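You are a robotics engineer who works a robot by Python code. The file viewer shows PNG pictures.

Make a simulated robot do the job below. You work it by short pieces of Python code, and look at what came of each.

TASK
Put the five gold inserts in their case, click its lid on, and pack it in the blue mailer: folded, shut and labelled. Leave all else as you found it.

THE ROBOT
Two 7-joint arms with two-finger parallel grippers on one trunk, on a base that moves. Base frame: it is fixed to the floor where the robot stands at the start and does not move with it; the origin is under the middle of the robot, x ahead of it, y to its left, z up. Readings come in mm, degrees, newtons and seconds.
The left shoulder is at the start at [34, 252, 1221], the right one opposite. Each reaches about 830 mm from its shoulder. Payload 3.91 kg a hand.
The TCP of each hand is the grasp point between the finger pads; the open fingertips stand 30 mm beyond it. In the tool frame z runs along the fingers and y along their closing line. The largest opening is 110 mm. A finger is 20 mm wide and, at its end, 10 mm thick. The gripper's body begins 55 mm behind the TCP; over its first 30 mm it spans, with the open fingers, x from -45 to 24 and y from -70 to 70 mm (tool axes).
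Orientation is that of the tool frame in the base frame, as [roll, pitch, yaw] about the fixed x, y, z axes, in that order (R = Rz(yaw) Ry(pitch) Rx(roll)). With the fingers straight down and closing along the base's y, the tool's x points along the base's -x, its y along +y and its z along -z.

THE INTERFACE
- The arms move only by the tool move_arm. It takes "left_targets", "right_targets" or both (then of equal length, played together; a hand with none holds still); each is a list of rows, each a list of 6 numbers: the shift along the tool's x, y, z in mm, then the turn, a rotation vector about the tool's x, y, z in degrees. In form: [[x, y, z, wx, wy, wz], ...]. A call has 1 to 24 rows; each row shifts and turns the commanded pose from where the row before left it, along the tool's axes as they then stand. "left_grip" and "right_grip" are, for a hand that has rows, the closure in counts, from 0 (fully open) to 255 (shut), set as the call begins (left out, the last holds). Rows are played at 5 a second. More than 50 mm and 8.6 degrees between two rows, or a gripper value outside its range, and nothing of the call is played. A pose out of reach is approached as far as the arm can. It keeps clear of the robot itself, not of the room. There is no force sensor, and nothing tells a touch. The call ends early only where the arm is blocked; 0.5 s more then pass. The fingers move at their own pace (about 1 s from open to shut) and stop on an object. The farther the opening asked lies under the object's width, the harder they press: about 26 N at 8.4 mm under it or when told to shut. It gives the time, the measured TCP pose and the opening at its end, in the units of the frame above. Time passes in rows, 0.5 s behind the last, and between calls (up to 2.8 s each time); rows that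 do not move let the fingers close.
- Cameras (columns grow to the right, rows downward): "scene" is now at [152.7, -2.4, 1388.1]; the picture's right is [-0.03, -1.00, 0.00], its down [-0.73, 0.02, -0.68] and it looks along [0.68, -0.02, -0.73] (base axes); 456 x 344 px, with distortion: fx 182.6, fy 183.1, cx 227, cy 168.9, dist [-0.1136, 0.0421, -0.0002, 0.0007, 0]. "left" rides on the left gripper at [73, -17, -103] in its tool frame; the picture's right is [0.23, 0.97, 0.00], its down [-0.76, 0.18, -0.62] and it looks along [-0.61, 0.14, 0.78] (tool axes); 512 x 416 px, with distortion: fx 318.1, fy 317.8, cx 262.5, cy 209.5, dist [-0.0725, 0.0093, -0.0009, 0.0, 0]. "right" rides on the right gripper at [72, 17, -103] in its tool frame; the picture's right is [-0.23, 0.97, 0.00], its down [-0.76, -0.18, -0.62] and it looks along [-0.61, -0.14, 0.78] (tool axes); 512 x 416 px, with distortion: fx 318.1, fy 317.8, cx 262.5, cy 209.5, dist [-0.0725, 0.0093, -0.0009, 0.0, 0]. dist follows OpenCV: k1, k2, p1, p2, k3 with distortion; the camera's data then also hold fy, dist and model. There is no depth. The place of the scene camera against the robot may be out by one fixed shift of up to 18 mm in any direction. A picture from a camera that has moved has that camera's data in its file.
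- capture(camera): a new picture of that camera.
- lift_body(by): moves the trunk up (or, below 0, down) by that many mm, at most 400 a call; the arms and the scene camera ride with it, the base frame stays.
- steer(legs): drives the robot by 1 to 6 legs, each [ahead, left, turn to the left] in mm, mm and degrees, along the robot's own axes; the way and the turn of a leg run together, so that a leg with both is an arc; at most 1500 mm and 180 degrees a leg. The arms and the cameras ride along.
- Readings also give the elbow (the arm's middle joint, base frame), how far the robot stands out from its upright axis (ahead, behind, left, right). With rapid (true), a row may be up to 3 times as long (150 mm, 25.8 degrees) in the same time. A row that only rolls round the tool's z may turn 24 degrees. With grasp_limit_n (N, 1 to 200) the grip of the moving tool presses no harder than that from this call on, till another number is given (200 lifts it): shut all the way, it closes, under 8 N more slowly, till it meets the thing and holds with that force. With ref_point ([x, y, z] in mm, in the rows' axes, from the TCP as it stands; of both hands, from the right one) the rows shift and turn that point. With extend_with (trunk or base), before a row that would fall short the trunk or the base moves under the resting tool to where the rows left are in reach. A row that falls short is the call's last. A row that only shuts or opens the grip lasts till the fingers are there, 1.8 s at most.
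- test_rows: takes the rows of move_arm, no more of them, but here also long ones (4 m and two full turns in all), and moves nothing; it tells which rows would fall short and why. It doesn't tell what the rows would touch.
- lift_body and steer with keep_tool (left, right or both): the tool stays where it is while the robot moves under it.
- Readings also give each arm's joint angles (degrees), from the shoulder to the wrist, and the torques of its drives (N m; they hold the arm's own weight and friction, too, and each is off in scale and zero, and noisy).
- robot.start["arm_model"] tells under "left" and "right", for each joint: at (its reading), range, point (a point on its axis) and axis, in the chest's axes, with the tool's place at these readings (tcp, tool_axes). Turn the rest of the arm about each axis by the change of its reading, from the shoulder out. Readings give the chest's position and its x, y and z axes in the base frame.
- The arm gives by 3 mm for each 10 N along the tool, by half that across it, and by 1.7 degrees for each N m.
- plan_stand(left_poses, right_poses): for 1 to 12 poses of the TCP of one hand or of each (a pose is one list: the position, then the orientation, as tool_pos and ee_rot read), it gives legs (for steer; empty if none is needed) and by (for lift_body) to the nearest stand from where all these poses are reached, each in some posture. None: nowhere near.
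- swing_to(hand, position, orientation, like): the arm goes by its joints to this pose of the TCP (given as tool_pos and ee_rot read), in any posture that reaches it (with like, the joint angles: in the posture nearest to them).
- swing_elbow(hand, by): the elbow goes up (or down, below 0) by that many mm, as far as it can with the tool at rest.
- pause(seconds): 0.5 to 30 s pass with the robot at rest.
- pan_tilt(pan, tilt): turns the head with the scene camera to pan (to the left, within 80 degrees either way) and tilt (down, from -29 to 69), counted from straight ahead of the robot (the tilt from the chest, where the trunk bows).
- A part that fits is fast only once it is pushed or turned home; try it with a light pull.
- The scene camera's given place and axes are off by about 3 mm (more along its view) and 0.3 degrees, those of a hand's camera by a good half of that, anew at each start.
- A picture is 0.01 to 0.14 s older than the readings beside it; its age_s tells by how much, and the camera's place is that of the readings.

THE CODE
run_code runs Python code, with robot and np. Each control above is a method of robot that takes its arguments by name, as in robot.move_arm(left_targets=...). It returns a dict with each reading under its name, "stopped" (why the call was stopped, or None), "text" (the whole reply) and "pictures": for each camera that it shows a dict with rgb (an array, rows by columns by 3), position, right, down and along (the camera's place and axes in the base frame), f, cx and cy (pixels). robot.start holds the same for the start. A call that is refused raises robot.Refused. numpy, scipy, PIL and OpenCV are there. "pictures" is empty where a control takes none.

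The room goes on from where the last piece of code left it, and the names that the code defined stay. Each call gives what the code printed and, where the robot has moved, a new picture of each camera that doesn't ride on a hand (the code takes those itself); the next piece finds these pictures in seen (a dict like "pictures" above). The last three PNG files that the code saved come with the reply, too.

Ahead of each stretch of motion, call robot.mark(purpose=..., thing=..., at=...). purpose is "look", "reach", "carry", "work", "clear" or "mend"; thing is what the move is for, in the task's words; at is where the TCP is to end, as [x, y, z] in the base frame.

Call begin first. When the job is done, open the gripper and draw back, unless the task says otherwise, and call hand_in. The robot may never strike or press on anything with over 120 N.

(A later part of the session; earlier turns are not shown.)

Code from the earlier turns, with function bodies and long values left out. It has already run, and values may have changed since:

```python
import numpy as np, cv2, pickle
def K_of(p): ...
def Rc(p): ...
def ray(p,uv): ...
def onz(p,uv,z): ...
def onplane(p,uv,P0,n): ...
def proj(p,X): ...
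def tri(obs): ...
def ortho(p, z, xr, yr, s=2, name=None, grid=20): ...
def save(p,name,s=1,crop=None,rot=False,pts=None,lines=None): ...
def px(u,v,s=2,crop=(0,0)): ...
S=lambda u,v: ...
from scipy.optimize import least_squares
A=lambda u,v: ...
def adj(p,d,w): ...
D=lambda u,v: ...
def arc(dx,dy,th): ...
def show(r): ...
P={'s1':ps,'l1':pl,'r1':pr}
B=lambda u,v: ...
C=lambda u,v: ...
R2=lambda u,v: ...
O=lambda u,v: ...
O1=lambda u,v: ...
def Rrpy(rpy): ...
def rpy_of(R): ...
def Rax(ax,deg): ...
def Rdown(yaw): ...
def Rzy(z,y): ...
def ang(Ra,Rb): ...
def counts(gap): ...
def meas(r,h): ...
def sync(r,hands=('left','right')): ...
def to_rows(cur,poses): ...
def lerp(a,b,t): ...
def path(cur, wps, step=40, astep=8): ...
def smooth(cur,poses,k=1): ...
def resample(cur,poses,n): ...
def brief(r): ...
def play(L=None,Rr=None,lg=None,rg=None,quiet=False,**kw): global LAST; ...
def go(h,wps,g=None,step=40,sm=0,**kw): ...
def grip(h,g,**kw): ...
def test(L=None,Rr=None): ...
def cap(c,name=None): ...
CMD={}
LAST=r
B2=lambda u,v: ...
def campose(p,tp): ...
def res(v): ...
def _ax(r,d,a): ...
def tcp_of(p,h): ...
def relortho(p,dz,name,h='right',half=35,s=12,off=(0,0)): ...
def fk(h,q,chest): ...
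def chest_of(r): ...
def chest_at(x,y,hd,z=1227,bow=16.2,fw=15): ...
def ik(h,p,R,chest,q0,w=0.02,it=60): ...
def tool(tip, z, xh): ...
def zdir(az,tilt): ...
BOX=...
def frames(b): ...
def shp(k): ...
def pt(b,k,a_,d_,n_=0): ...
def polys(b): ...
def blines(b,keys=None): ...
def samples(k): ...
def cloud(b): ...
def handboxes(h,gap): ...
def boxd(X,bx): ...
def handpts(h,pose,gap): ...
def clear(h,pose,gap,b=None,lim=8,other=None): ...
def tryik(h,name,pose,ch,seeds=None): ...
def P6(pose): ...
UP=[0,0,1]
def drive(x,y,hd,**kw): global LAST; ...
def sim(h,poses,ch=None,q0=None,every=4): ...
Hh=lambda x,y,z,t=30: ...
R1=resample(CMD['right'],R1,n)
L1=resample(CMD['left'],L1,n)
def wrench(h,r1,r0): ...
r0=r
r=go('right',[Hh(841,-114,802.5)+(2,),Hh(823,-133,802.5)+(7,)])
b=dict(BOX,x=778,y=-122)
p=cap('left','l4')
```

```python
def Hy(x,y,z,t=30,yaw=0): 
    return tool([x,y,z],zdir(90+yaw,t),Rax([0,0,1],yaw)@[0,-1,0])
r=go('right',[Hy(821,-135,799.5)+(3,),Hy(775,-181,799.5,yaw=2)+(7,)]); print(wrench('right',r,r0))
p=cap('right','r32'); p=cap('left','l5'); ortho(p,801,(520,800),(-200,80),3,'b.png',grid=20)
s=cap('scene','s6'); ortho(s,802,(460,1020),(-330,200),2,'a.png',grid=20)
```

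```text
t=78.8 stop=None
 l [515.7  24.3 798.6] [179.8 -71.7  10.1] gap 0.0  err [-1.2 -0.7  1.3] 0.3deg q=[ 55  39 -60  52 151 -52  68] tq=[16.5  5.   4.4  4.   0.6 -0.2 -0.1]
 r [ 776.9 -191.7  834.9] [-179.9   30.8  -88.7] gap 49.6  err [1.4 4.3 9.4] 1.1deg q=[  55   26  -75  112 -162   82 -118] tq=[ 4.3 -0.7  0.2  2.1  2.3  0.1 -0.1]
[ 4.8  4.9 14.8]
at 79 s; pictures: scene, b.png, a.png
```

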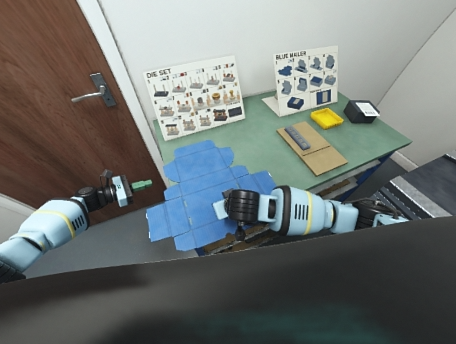

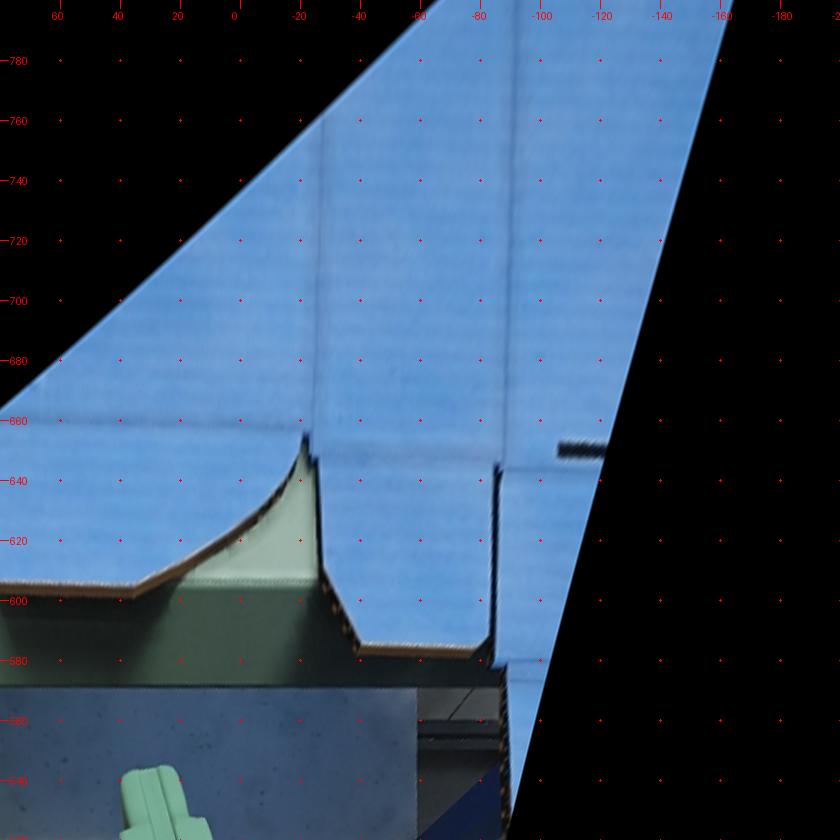

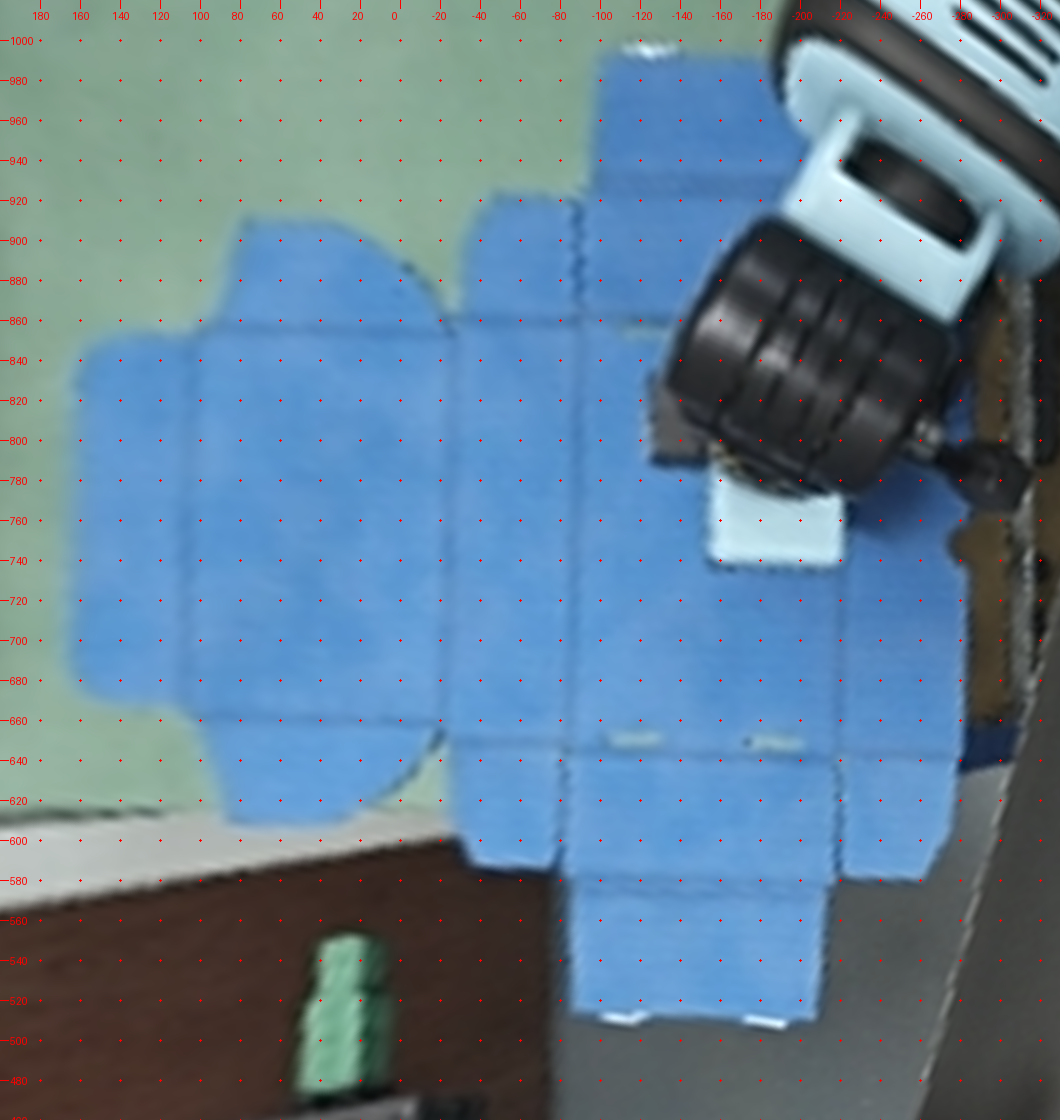

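```python
wp=path(CMD['right'],[Hy(738,-194,799.5,yaw=4)+(7,)]); test(Rr=wp)
r=play(Rr=wp); print(wrench('right',r,r0))
p=cap('right','r33'); p=cap('left','l6'); ortho(p,801,(520,800),(-200,80),3,'b.png',grid=20)
s=cap('scene','s7'); ortho(s,802,(460,1020),(-330,200),2,'a.png',grid=20)
```

```text
every row is in reach
t=80.3 stop=None
 l [516.   24.  798.7] [179.8 -71.7  10.1] gap 0.0  err [-0.9 -1.   1.4] 0.3deg q=[ 55  39 -60  52 151 -52  68] tq=[15.   5.3  4.6  4.   0.7 -0.2 -0.2]
 r [ 741.  -207.5  833. ] [-179.9   30.5  -86.3] gap 49.6  err [2.  1.5 7.5] 0.6deg q=[  55   22  -78  113 -164   84 -118] tq=[ 4.1 -2.   0.1  2.2  1.9 -0.4 -0.1]
[ 6.4  2.7 14.9]
at 80 s; pictures: scene, b.png, a.png
```

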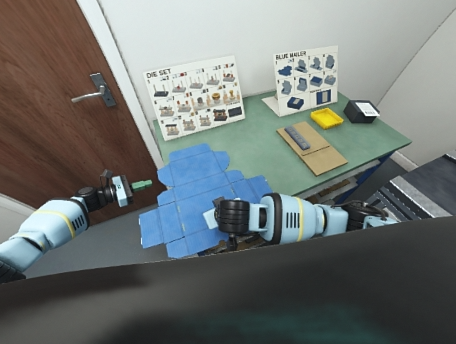

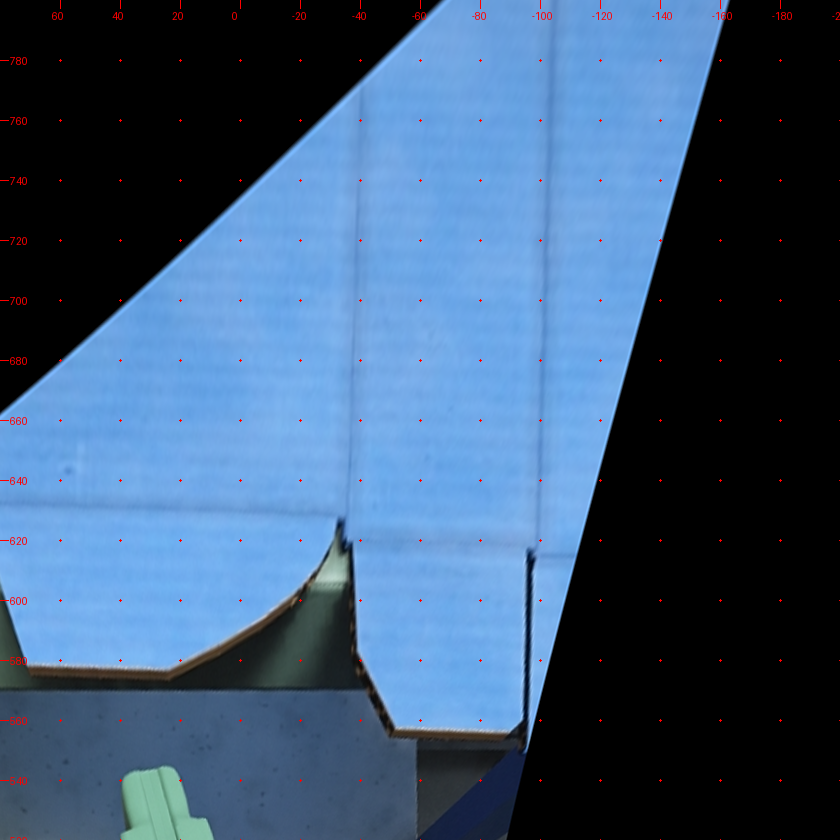

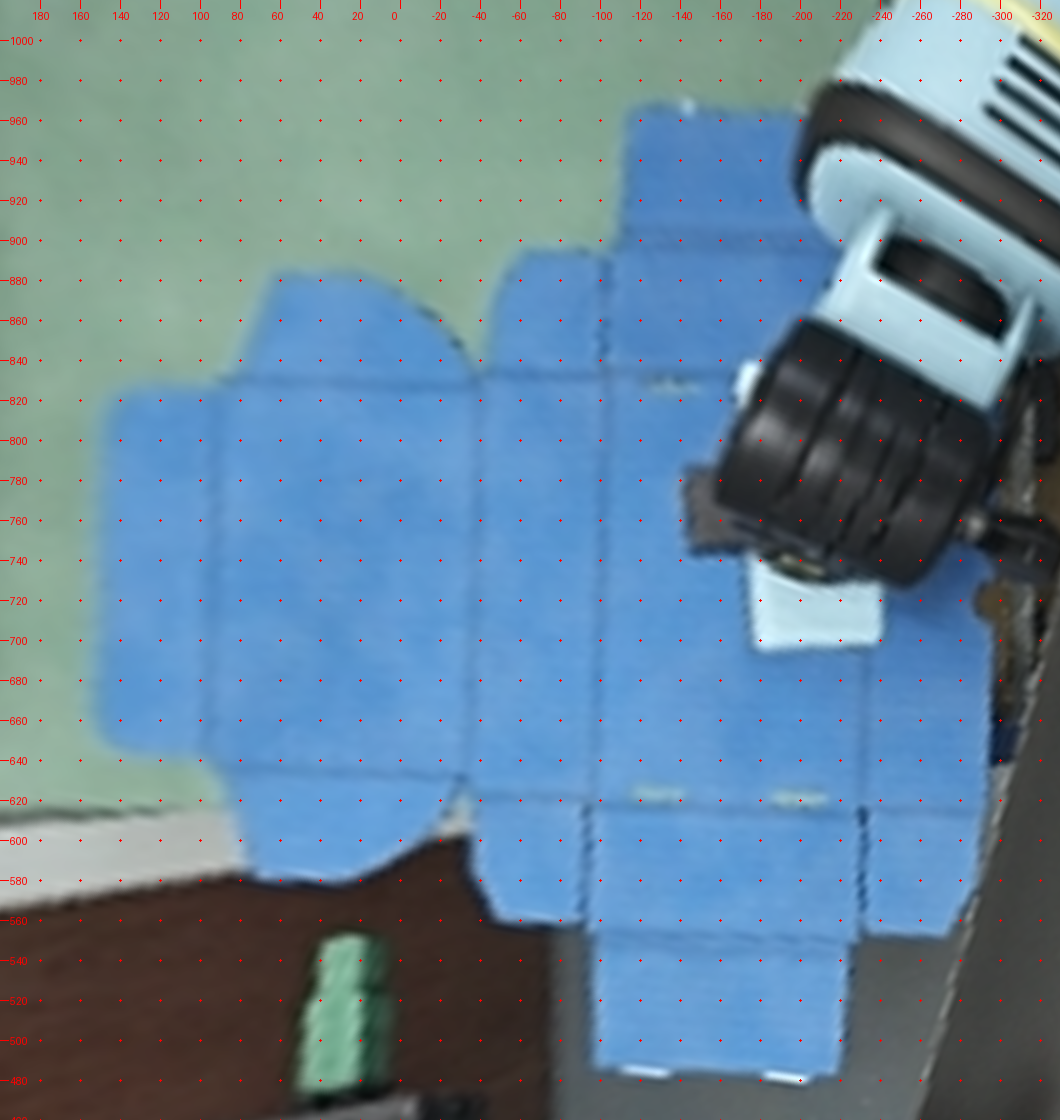

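```python
BOX.update(x=722.5,y=-169,yaw=-1.8)
def backpush(th,s,u,beta=0,lean=2,b=None):
    bb=dict(b or BOX,back=th); o,a,d,n=frames(bb)['back']; t=np.radians(th)
    z=np.cos(np.radians(beta))*a-np.sin(np.radians(beta))*d+np.tan(np.radians(lean))*n
    off=10*(abs(np.cos(t))+abs(np.sin(t)))+1
    return tool(o+a*u+d*s-n*off,z,UP)
w0=[tool([566,41,780],zdir(10,72),UP)+(15,),tool([596,45,781],zdir(8,74),UP)+(12,),tool([596,45,800],zdir(7,77),UP)+(8,),tool([600,43,826],zdir(4,83),UP)+(10,)]
Pp=path(CMD['left'],w0)+path(w0[-1][:2],[backpush(22,140,-112,lean=-3),backpush(30,135,-96,lean=0),backpush(38,130,-88)],step=14)
sim('left',Pp); test(L=Pp)
for p_ in Pp[:8]: print(clear('left',p_,0,BOX,6))
print(clear('left',Pp[-1],0,dict(BOX,back=38),12))
```

```text
0 [ 52  35 -50  49 141 -54  71] el [ 271 -261  999] 
   4 [ 52  22 -30  38 120 -64  73] el [ 335 -255  981] 
   8 [ 51  19 -18  38 112 -71  73] el [ 345 -257  977] 
   12 [ 59  14 -11  24 109 -84  66] el [ 379 -230 1001] 
   16 [ 51  12  -6  41 108 -84  75] el [ 377 -263  968] 
every row is in reach
[]
[]
[]
[]
['dustL:fing+ 3']
['dustL:fing+ -2']
['dustL:fing+ -4']
['dustL:tip+ -4']
['lid:tip+ 1', 'dustL:root+ -2', 'earBL:body 8']
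at 80 s; pictures: scene
```

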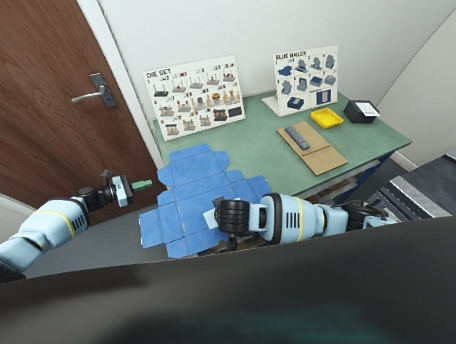

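```python
robot.mark(purpose='reach',thing='back wall and lid of the mailer',at=[float(x) for x in w0[1][0]])
Pp=path(CMD['left'],w0[:2]); rl0=play(L=Pp,quiet=True)
robot.mark(purpose='work',thing='back wall and lid of the mailer',at=[float(x) for x in backpush(38,130,-90,lean=4)[0]])
Pp=path(CMD['left'],w0[2:]+[backpush(22,140,-112,lean=-3),backpush(30,135,-98,lean=1),backpush(38,130,-90,lean=4)],step=14)
r=play(L=Pp); print(wrench('right',r,r0))
def look(b,names='abc',crop=(100,120,300,270)):
    L=blines(b); k=str(len(P))
    save(cap('scene','s'+k),'a.png',6,crop,lines=L)
    save(cap('left','l'+k),'b.png',2,lines=L)
    save(cap('right','r'+k),'c.png',2,rot=True,lines=L); print('pics',k)
look(dict(BOX,back=38))
```

```text
t=84.6 stop=None
 l [606.5  15.2 870.4] [  1.1 -86.7 174.7] gap 0.0  err [-1.8  0.5  2.9] 0.2deg q=[ 57  21 -38  36 139 -78  67] tq=[17.8  0.1  2.4  5.3  0.9 -0.7 -0.1]
 r [ 738.8 -208.7  833.8] [-179.9   30.4  -86.2] gap 48.9  err [-0.2  0.3  8.3] 0.5deg q=[  56   22  -79  113 -164   84 -117] tq=[ 5.5 -0.8  1.7  1.1  1.2 -0.3 -0.1]
[ 4.5 -0.9 15.4]
pics 48
at 85 s; pictures: scene, a.png, b.png, c.png
```

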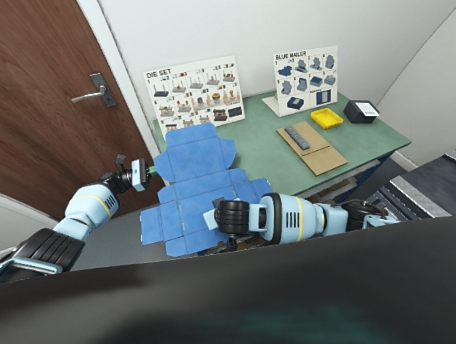

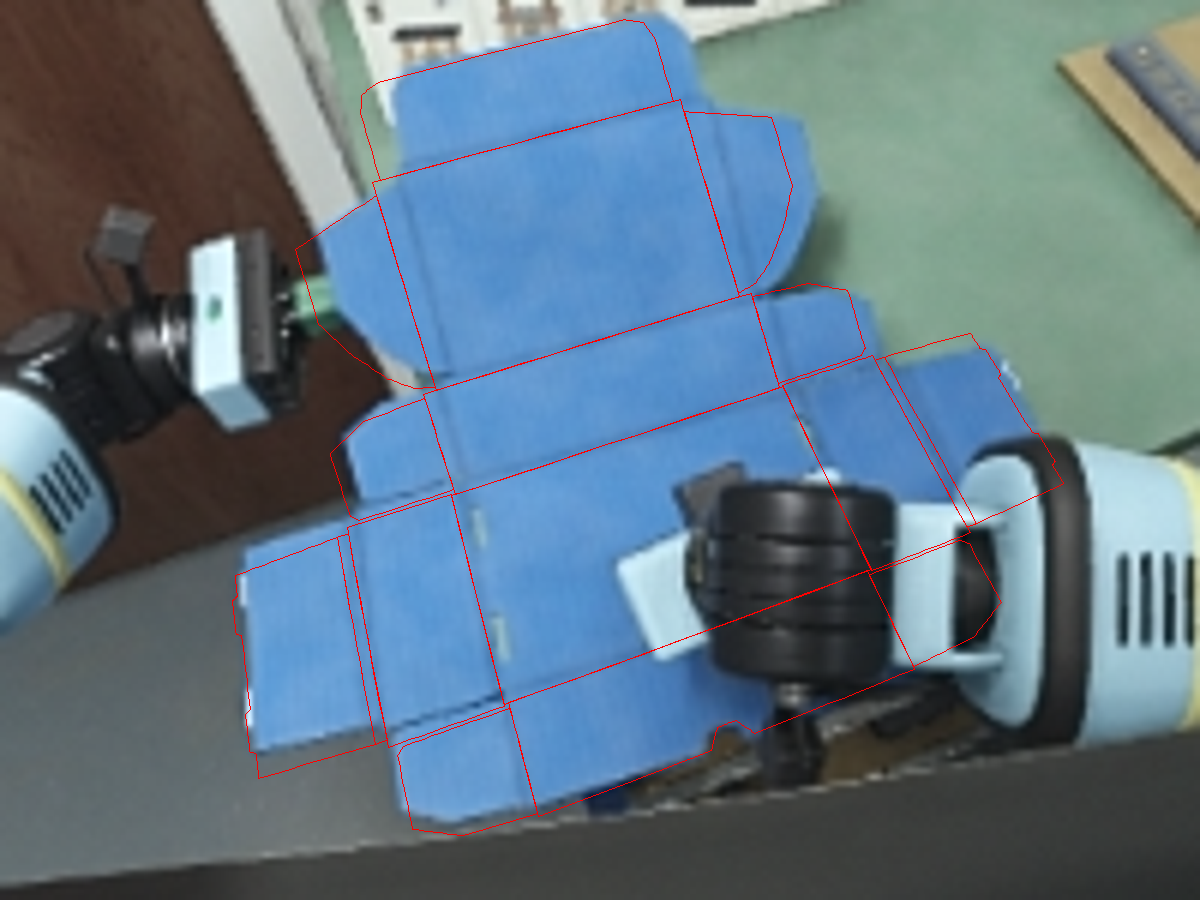

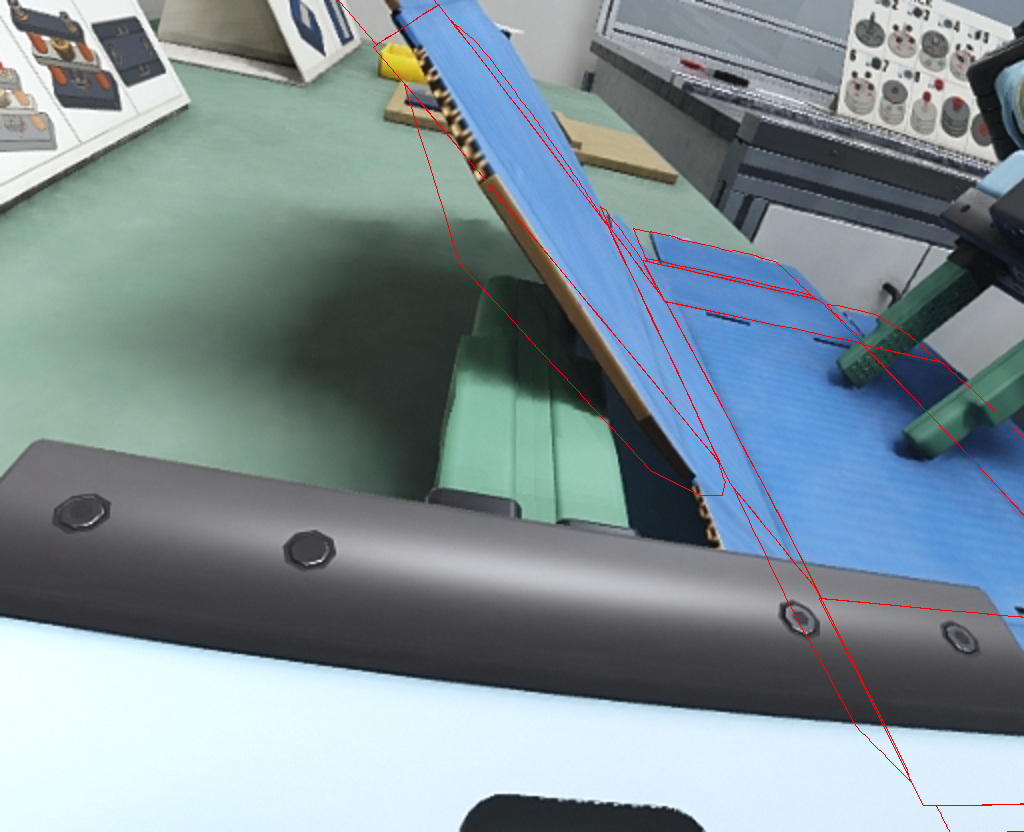

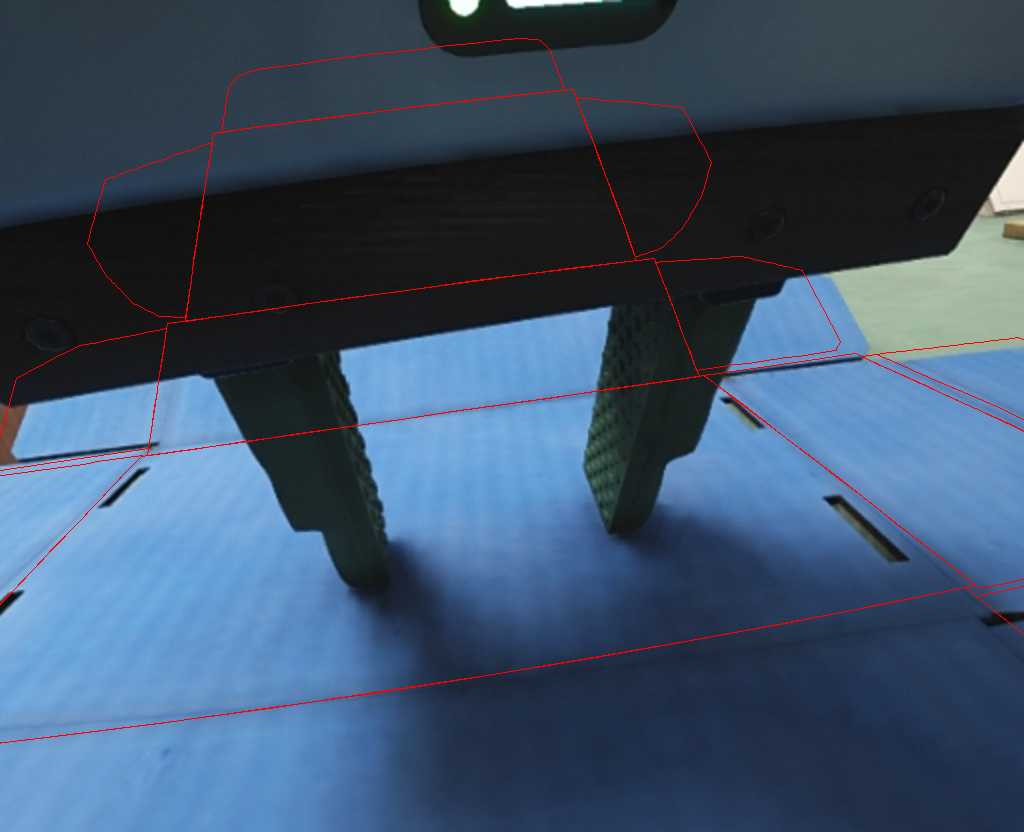

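```python
CROP=(100,120,300,270)
def uvS(u,v,crop=None,s=6): return px(u,v,s,(crop or CROP)[:2])
def uvL(u,v): return px(u,v,2)
def uvR(u,v): return (511-px(u,v)[0],415-px(u,v)[1])
def fit(b,free,obs,prior=None):
    # obs: (picture name, panel, a, d, pixel)
    names=sorted(set(o[0] for o in obs)); nf=len(free)
    def res(v):
        bb=dict(b,**dict(zip(free,v[:nf]))); F=frames(bb); r=[]
        cs={n:adj(P[n],v[nf+3*i:nf+3*i+3],[0,0,0]) for i,n in enumerate(names)}
        for n,k,a_,d_,uv in obs:
            o,a,d,nn=F[k]; r+=list((proj(cs[n],o+a*a_+d*d_+nn*.7)[0]-uv)/(.5 if n[0]=='s' else 1.2))
        r+=list(v[nf:]/1.5); r+=[(v[i]-b.get(k,0))/(prior or {}).get(k,60) for i,k in enumerate(free)]
        return np.array(r)
    s=least_squares(res,np.r_[[b.get(k,0) for k in free],np.zeros(3*len(names))],loss='soft_l1')
    sd=np.sqrt(np.diag(np.linalg.inv(s.jac.T@s.jac)))
    print({k:'%.1f±%.1f'%(x,e) for k,x,e in zip(free,s.x,sd)},'res',np.round(np.linalg.norm(s.fun[:2*len(obs)].reshape(-1,2),axis=1),1))
    return dict(b,**{k:float(x) for k,x in zip(free,s.x)})
b=fit(dict(BOX,back=38),['x','y','yaw','back','lid','tuck','dustL'],[
('s48','base',-107.5,67,uvS(462,487)),('s48','base',-107.5,-67,uvS(499,695)),('s48','iL',60.5,61.5,uvS(246,551)),('s48','iL',-60.5,61.5,uvS(253,752)),
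('s48','lid',-97.5,1,uvS(450,374)),('s48','lid',97.5,1,uvS(765,296)),('s48','dustR',104,54,uvS(804,120)),('s48','dustL',104,54,uvS(322,219)),('s48','lid',97.5,130,uvS(712,105)),('s48','lid',-97.5,130,uvS(398,170)),
('s48','tuck',-89,53,uvS(400,78)),('s48','tuck',89,53,uvS(683,25)),
('r48','base',-105.2,68,uvR(158,443)),('r48','base',105.2,68,uvR(724,376)),('r48','base',105.2,-68,uvR(985,620)),
('l48','dustL',104,54,uvL(494,175)),('l48','dustL',58,54,uvL(648,413)),('l48','dustL',122,0,uvL(418,45))])
save(P['s48'],'a.png',6,CROP,lines=blines(b)); save(P['l48'],'b.png',2,lines=blines(b))
```

```text
{'x': '721.4±1.6', 'y': '-171.6±1.2', 'yaw': '-5.7±0.2', 'back': '32.4±2.1', 'lid': '11.6±2.6', 'tuck': '-12.9±6.9', 'dustL': '8.8±1.5'} res [1.2 0.1 0.6 0.3 1.5 2.5 0.9 4.5 1.9 0.8 2.1 1.3 0.9 2.6 0.2 1.2 0.1 2.9]
at 85 s; pictures: a.png, b.png
```

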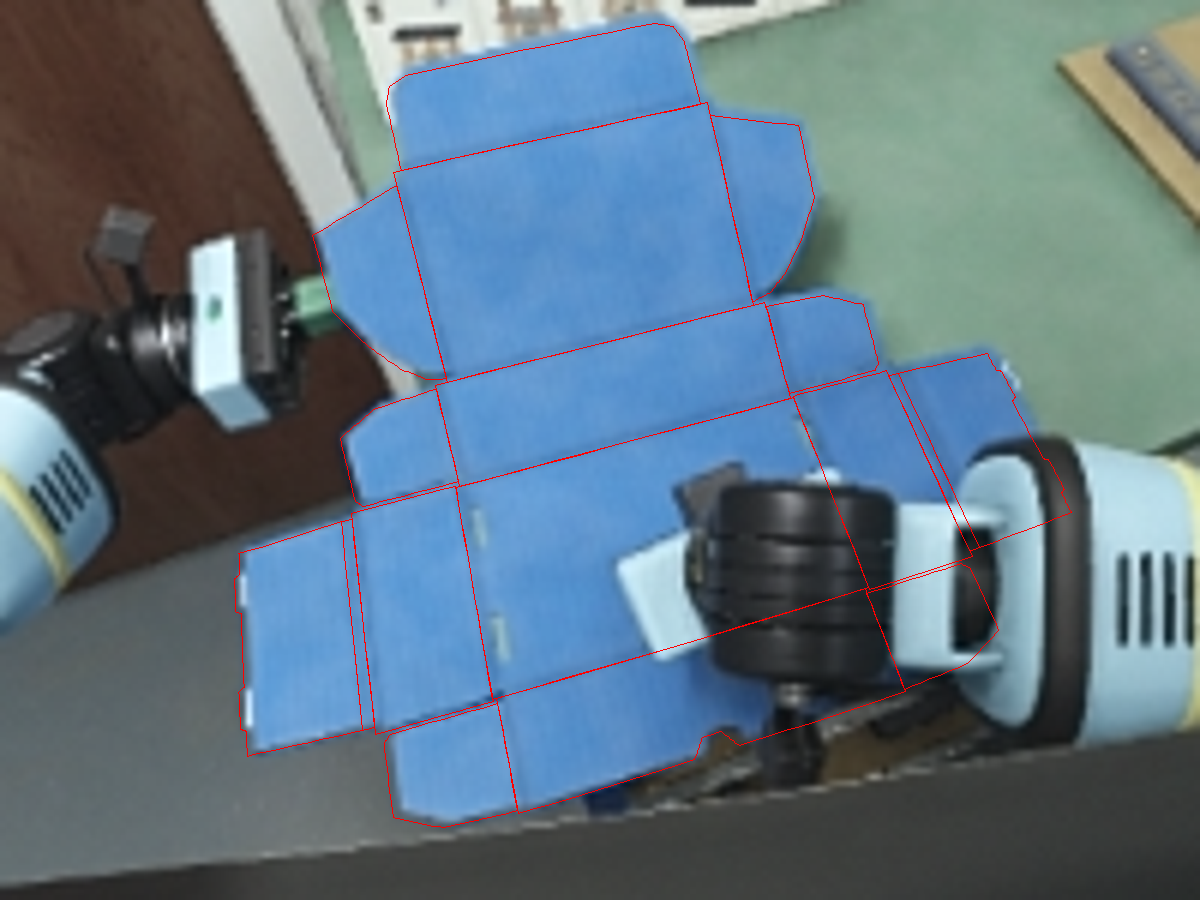

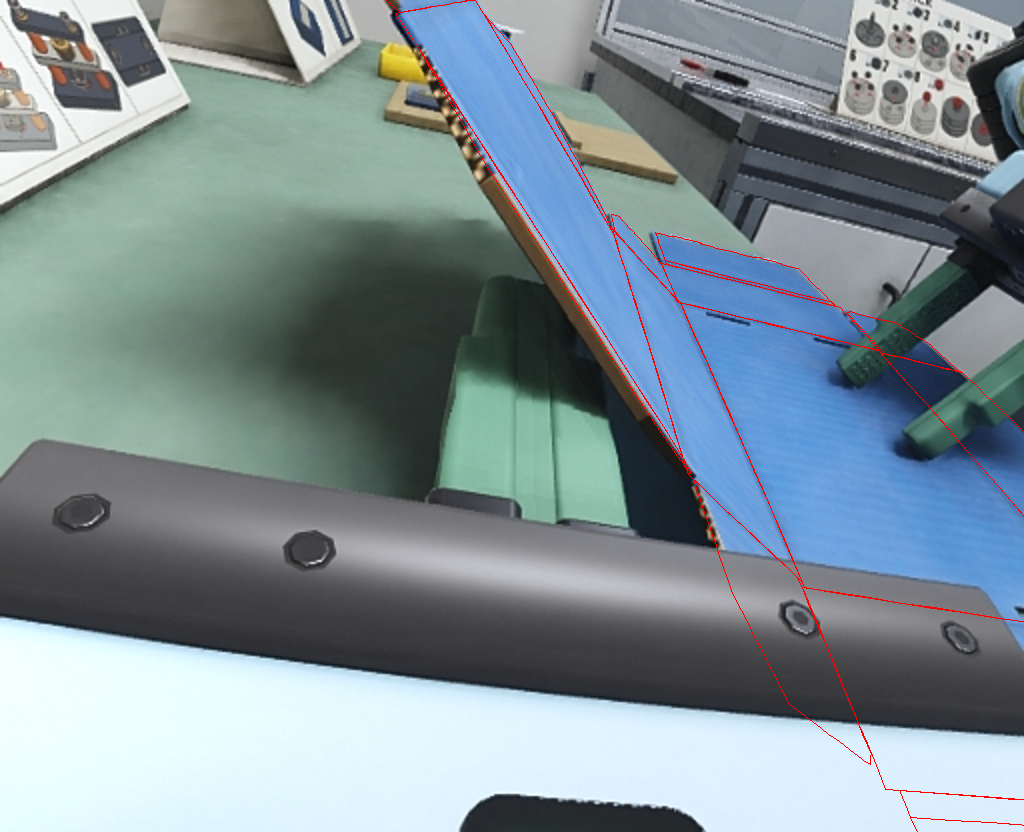

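```python
BOX.update(x=721.4,y=-171,yaw=-5.7,back=32,lid=11)
ths=[46,54,62,70,78,86,94,102,110,118]
Pp=[backpush(t,126,-94,beta=np.interp(t,[38,90,120],[0,12,15]),lean=np.interp(t,[38,70,120],[2,6,10])) for t in ths]
Pp=path(CMD['left'],Pp,step=12); sim('left',Pp)
Hp=Hy(738,-194,796,yaw=4)
Rr=[lerp(CMD['right'],Hp,min(1,max(0,(i-1)/3))) for i in range(len(Pp))]
test(L=Pp,Rr=Rr)
for t,i in((70,7),(94,13),(118,-1)):
    bb=dict(BOX,back=t-6,lid=11); print(t,clear('left',Pp[i],0,bb,12,other=('right',meas(LAST,'right'),105)),clear('right',meas(LAST,'right'),105,bb,25))
```

```text
0 [ 57  19 -33  36 132 -81  70] el [ 356 -240  994] 
   4 [ 51  20 -23  51 119 -82  82] el [ 342 -259  977] 
   8 [ 45  23 -20  68 113 -80  92] el [ 316 -282  964] 
   12 [ 39  28 -20  84 109 -75 101] el [ 284 -307  956] 
   16 [ 33  32 -21  97 104 -69 108] el [ 255 -334  952] 
   19 [ 27  34 -21 104 100 -63 113] el [ 236 -357  951] 
every row is in reach
70 ['lid:tip+ 1', 'dustL:root+ -2'] ['base:tip+ 2', 'front:fing+ 24', 'BENCH:tip+ 3']
94 ['lid:tip+ -0', 'dustL:root+ -2'] ['base:tip+ 2', 'front:fing+ 24', 'BENCH:tip+ 3']
118 ['lid:tip+ 1', 'dustL:fing+ 0'] ['base:tip+ 2', 'front:fing+ 24', 'lid:body 20', 'tuck:wrist 21', 'dustR:body 20', 'BENCH:tip+ 3']
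at 85 s; pictures: scene
```

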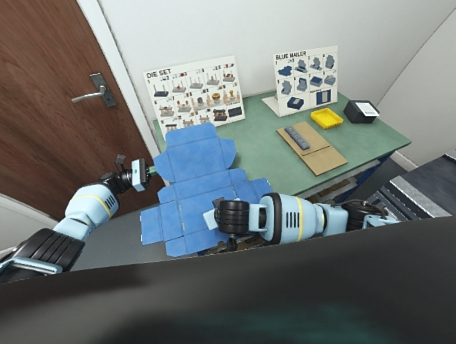

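```python
robot.mark(purpose='work',thing='back wall and lid of the mailer',at=[float(x) for x in Pp[-1][0]])
r=play(L=Pp[:14],Rr=Rr[:14],rg=104); print(wrench('right',r,r0))
look(dict(BOX,back=88,lid=11))
```

```text
t=87.7 stop=None
 l [606.2 -84.1 936.7] [-179.3  -77.3  -13.6] gap 0.0  err [-0.1  1.5  2.5] 0.2deg q=[ 49  43 -45  88 129 -58  94] tq=[14.6  3.4  6.2  5.1  0.9 -0.3 -0.1]
 r [ 736.  -208.9  832.6] [179.9  30.7 -85.9] gap 103.5  err [-3.   0.1 10.6] 0.7deg q=[  56   22  -79  113 -164   84 -116] tq=[ 5.1  4.5  1.8 -1.8  1.1  1.   0. ]
[-1.2 -1.7 19.8]
pics 51
at 88 s; pictures: scene, a.png, b.png, c.png
```

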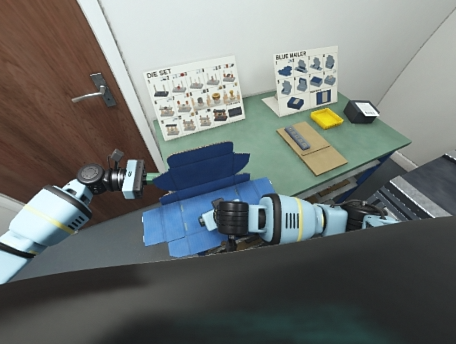

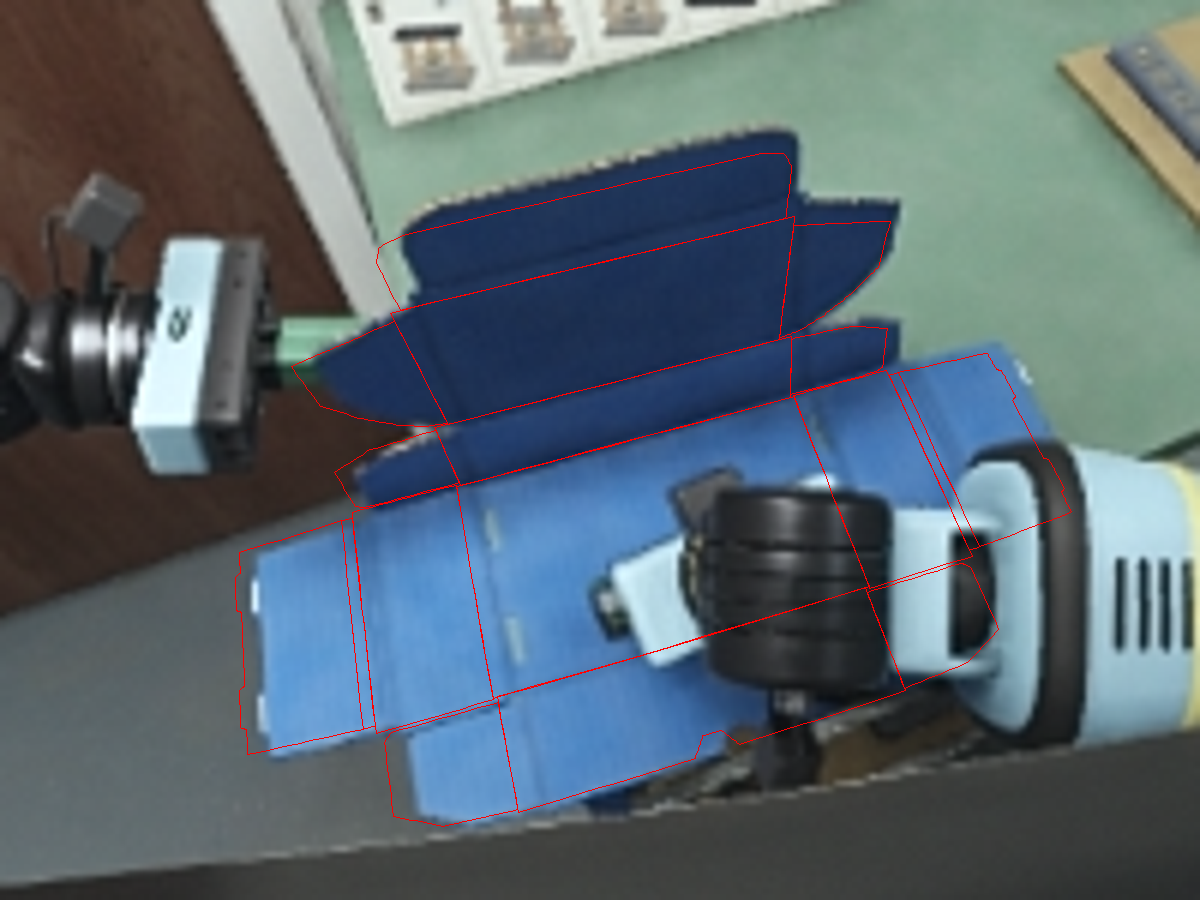

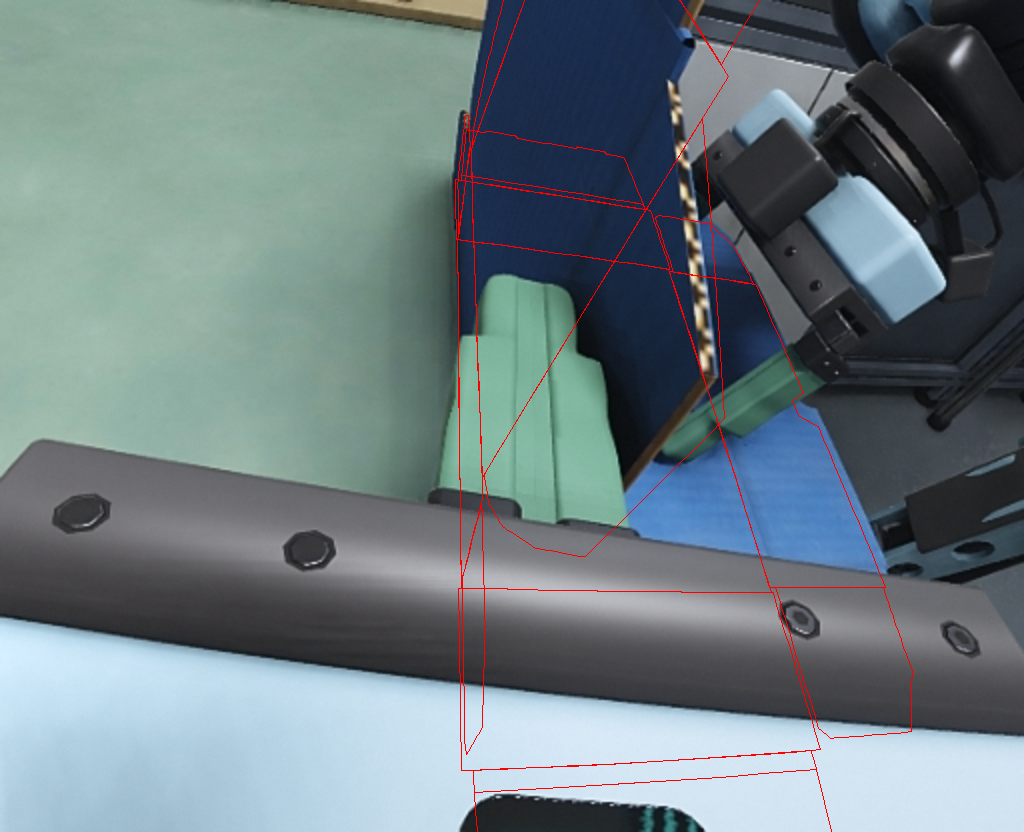

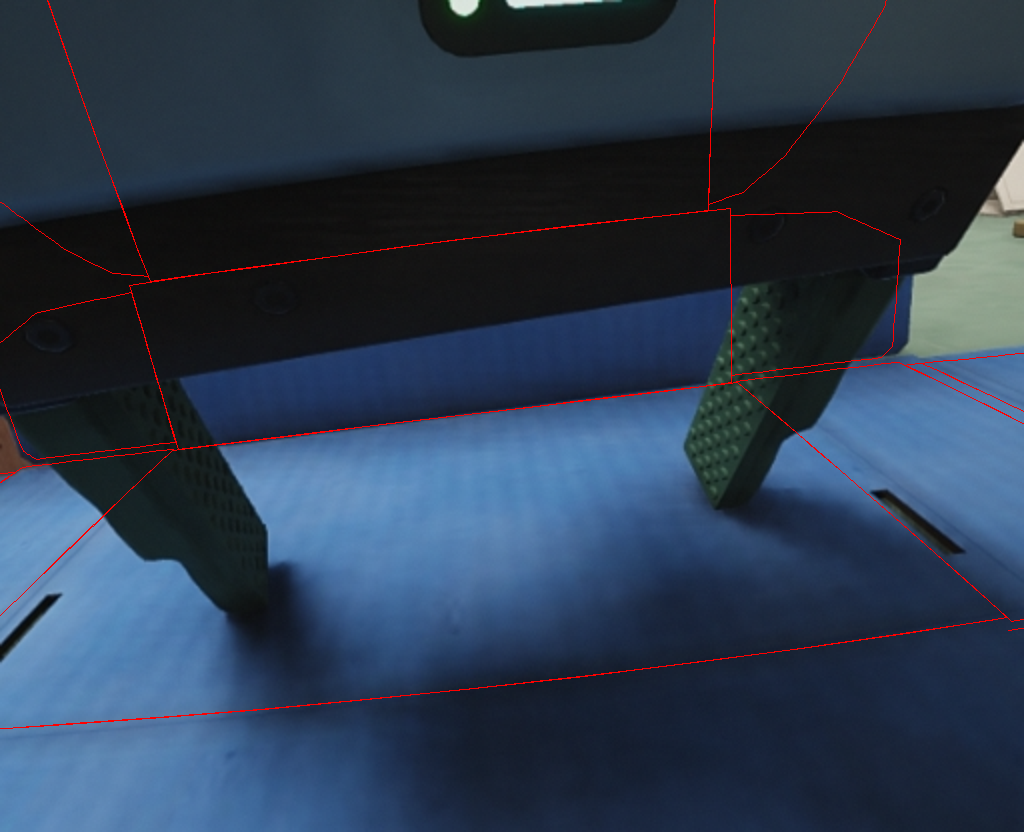

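```python
b=fit(dict(BOX,back=88,x=729),['x','y','yaw','back','lid','tuck','dustL'],[
('s51','iL',60.5,61.5,uvS(259,556)),('s51','iL',-60.5,61.5,uvS(272,757)),('s51','base',-107.5,-67,uvS(511,699)),('s51','iR',60.5,61.5,uvS(1001,344)),
('s51','dustR',104,54,uvS(899,201)),('s51','lid',97.5,130,uvS(806,196)),('s51','lid',-97.5,130,uvS(410,298)),('s51','tuck',-89,53,uvS(408,226)),('s51','tuck',89,53,uvS(790,130)),('s51','earBR',46,62,uvS(899,322)),
('r51','base',101.5,-49,uvR(955,553)),('r51','base',101.5,-21,uvR(878,491)),('r51','base',-101.5,-21,uvR(53,595)),
('l51','dustL',104,54,uvL(712,378)),('l51','dustL',122,0,uvL(673,82)),('l51','lid',-97.5,130,uvL(690,40))])
BOX.update(x=b['x'],y=b['y'],yaw=b['yaw'])
Pp=path(CMD['left'],[backpush(t,126,-94,beta=np.interp(t,[38,90,120],[0,12,15]),lean=np.interp(t,[38,70,120],[2,6,10])) for t in (102,110,119)],step=12)
r=play(L=Pp); print(wrench('right',r,r0))
look(dict(b,back=114))
```

```text
{'x': '728.8±1.4', 'y': '-173.9±1.4', 'yaw': '-4.5±0.2', 'back': '86.3±3.0', 'lid': '8.7±4.3', 'tuck': '2.2±2.6', 'dustL': '2.1±1.0'} res [1.1 0.9 1.8 1.1 0.6 0.1 0.7 2.7 2.2 0.1 0.8 0.6 0.7 0.3 1.4 0.8]
t=89.9 stop=None
 l [ 607.8 -145.3  929.3] [-179.7  -72.4   -6.3] gap 0.0  err [-0.4 -0.5  1.9] 0.3deg q=[ 42  51 -48 107 119 -40 106] tq=[11.2  3.8  5.3  4.4  0.3  0.1 -0.1]
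 r [ 736.  -208.9  832.6] [179.9  30.7 -85.9] gap 103.5  err [-3.   0.1 10.6] 0.7deg q=[  56   22  -79  113 -164   84 -117] tq=[ 4.8  4.2  1.7 -1.7  1.1  1.   0. ]
[-1.3 -1.5 19.6]
pics 54
at 90 s; pictures: scene, a.png, b.png, c.png
```

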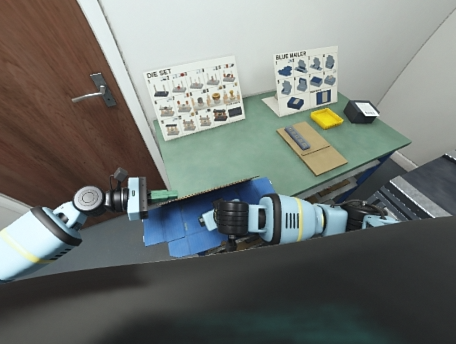

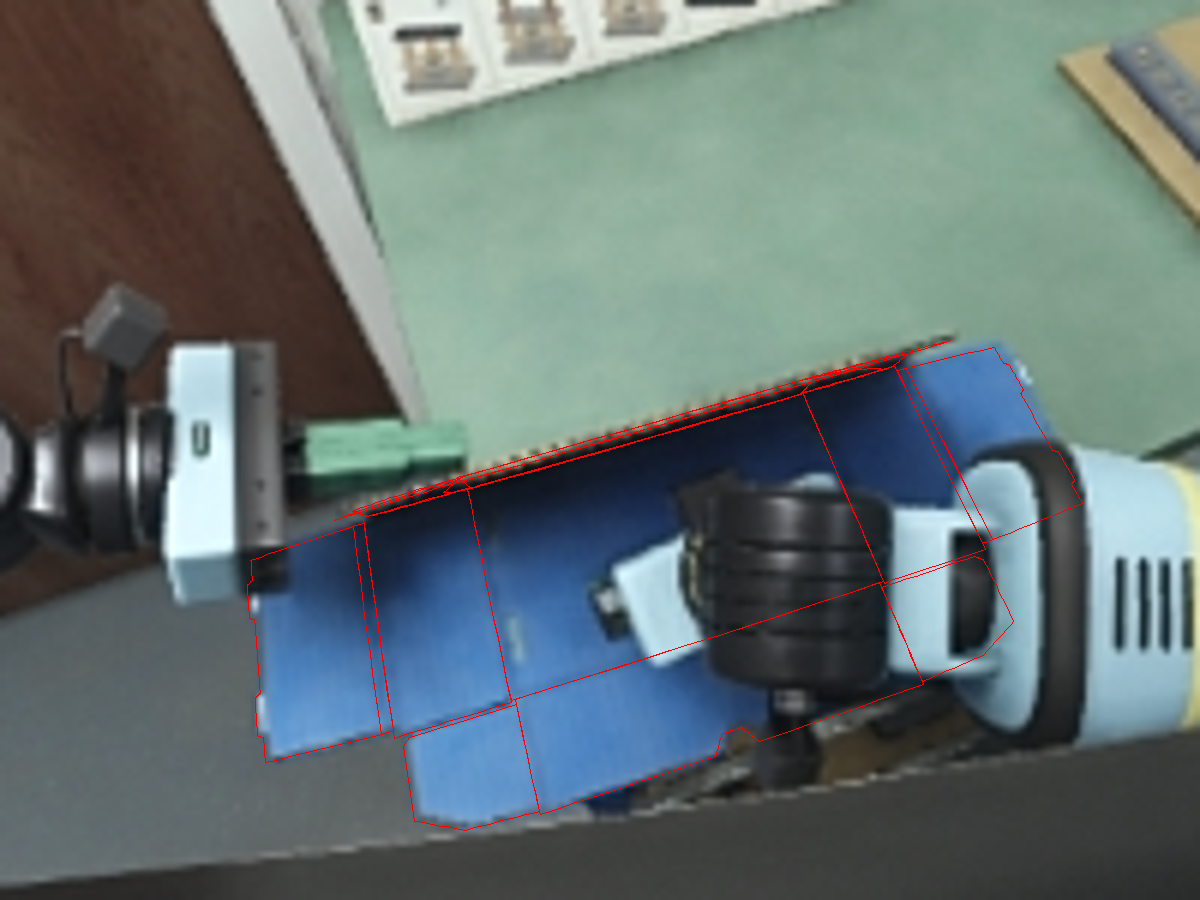

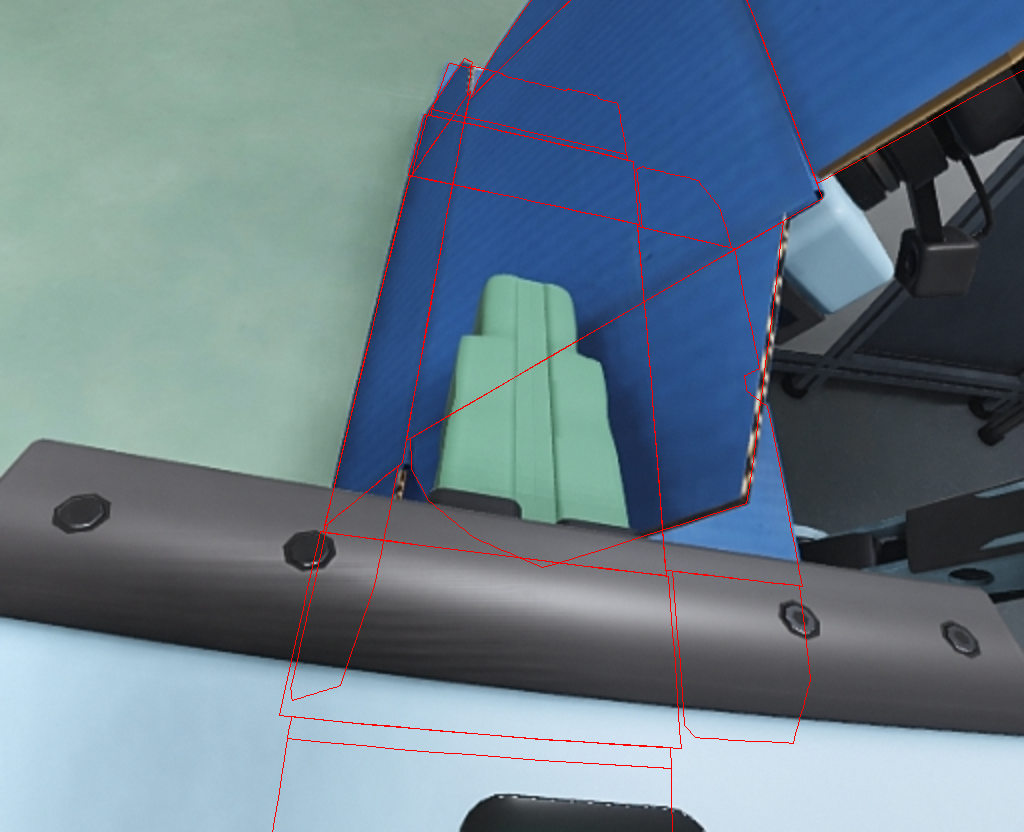

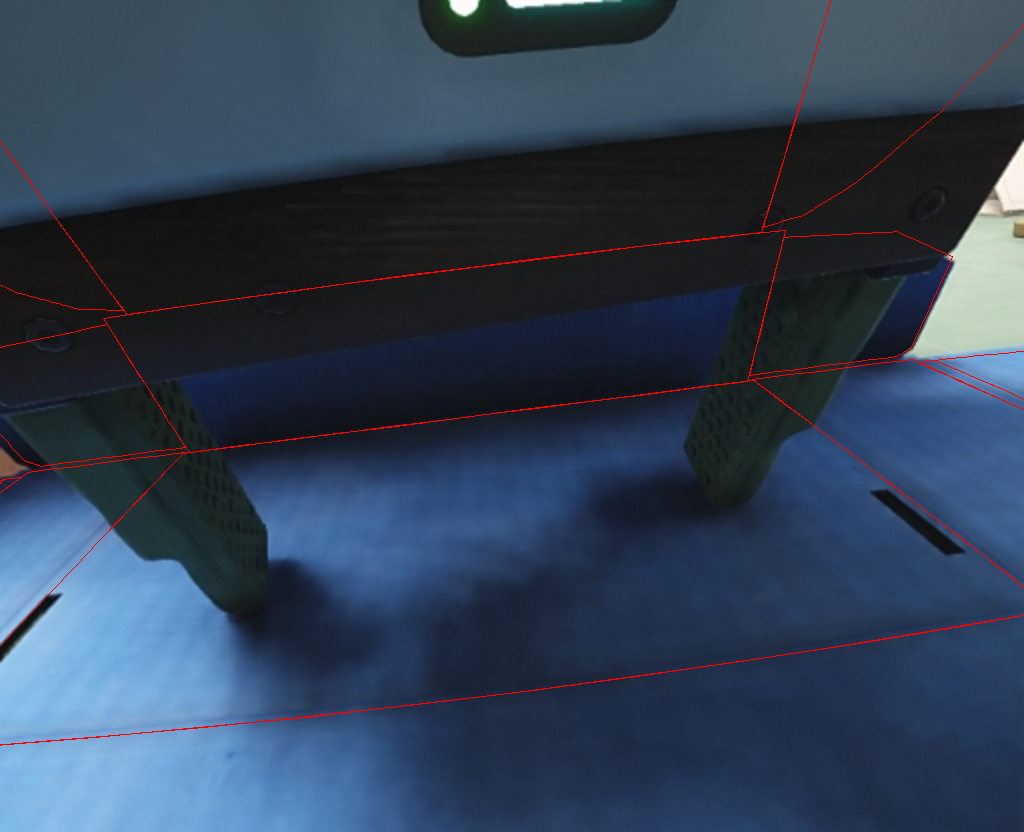

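```python
bp=lambda t,s=126,u=-94:backpush(t,s,u,beta=np.interp(t,[38,90,120],[0,12,15]),lean=np.interp(t,[38,70,120],[2,6,10]))
robot.mark(purpose='clear',thing='back wall and lid of the mailer',at=[float(x) for x in bp(80)[0]])
r=go('left',[bp(105),bp(92),bp(80)],step=16)
look(dict(b,back=90,lid=0,dustL=0,tuck=0))
```

```text
t=91.7 stop=None
 l [614.2 -60.5 929.3] [-179.8  -81.7  -13.2] gap 0.0  err [ 0.1 -1.7  2.1] 0.0deg q=[ 50  37 -43  77 131 -64  89] tq=[15.3  2.8  5.1  4.6  0.8 -0.1 -0.1]
 r [ 736.  -208.9  832.6] [179.9  30.7 -85.8] gap 103.5  err [-3.   0.1 10.6] 0.7deg q=[  56   22  -79  113 -164   84 -117] tq=[ 4.8  4.4  1.8 -1.5  1.1  0.9  0. ]
pics 57
at 92 s; pictures: scene, a.png, b.png, c.png
```

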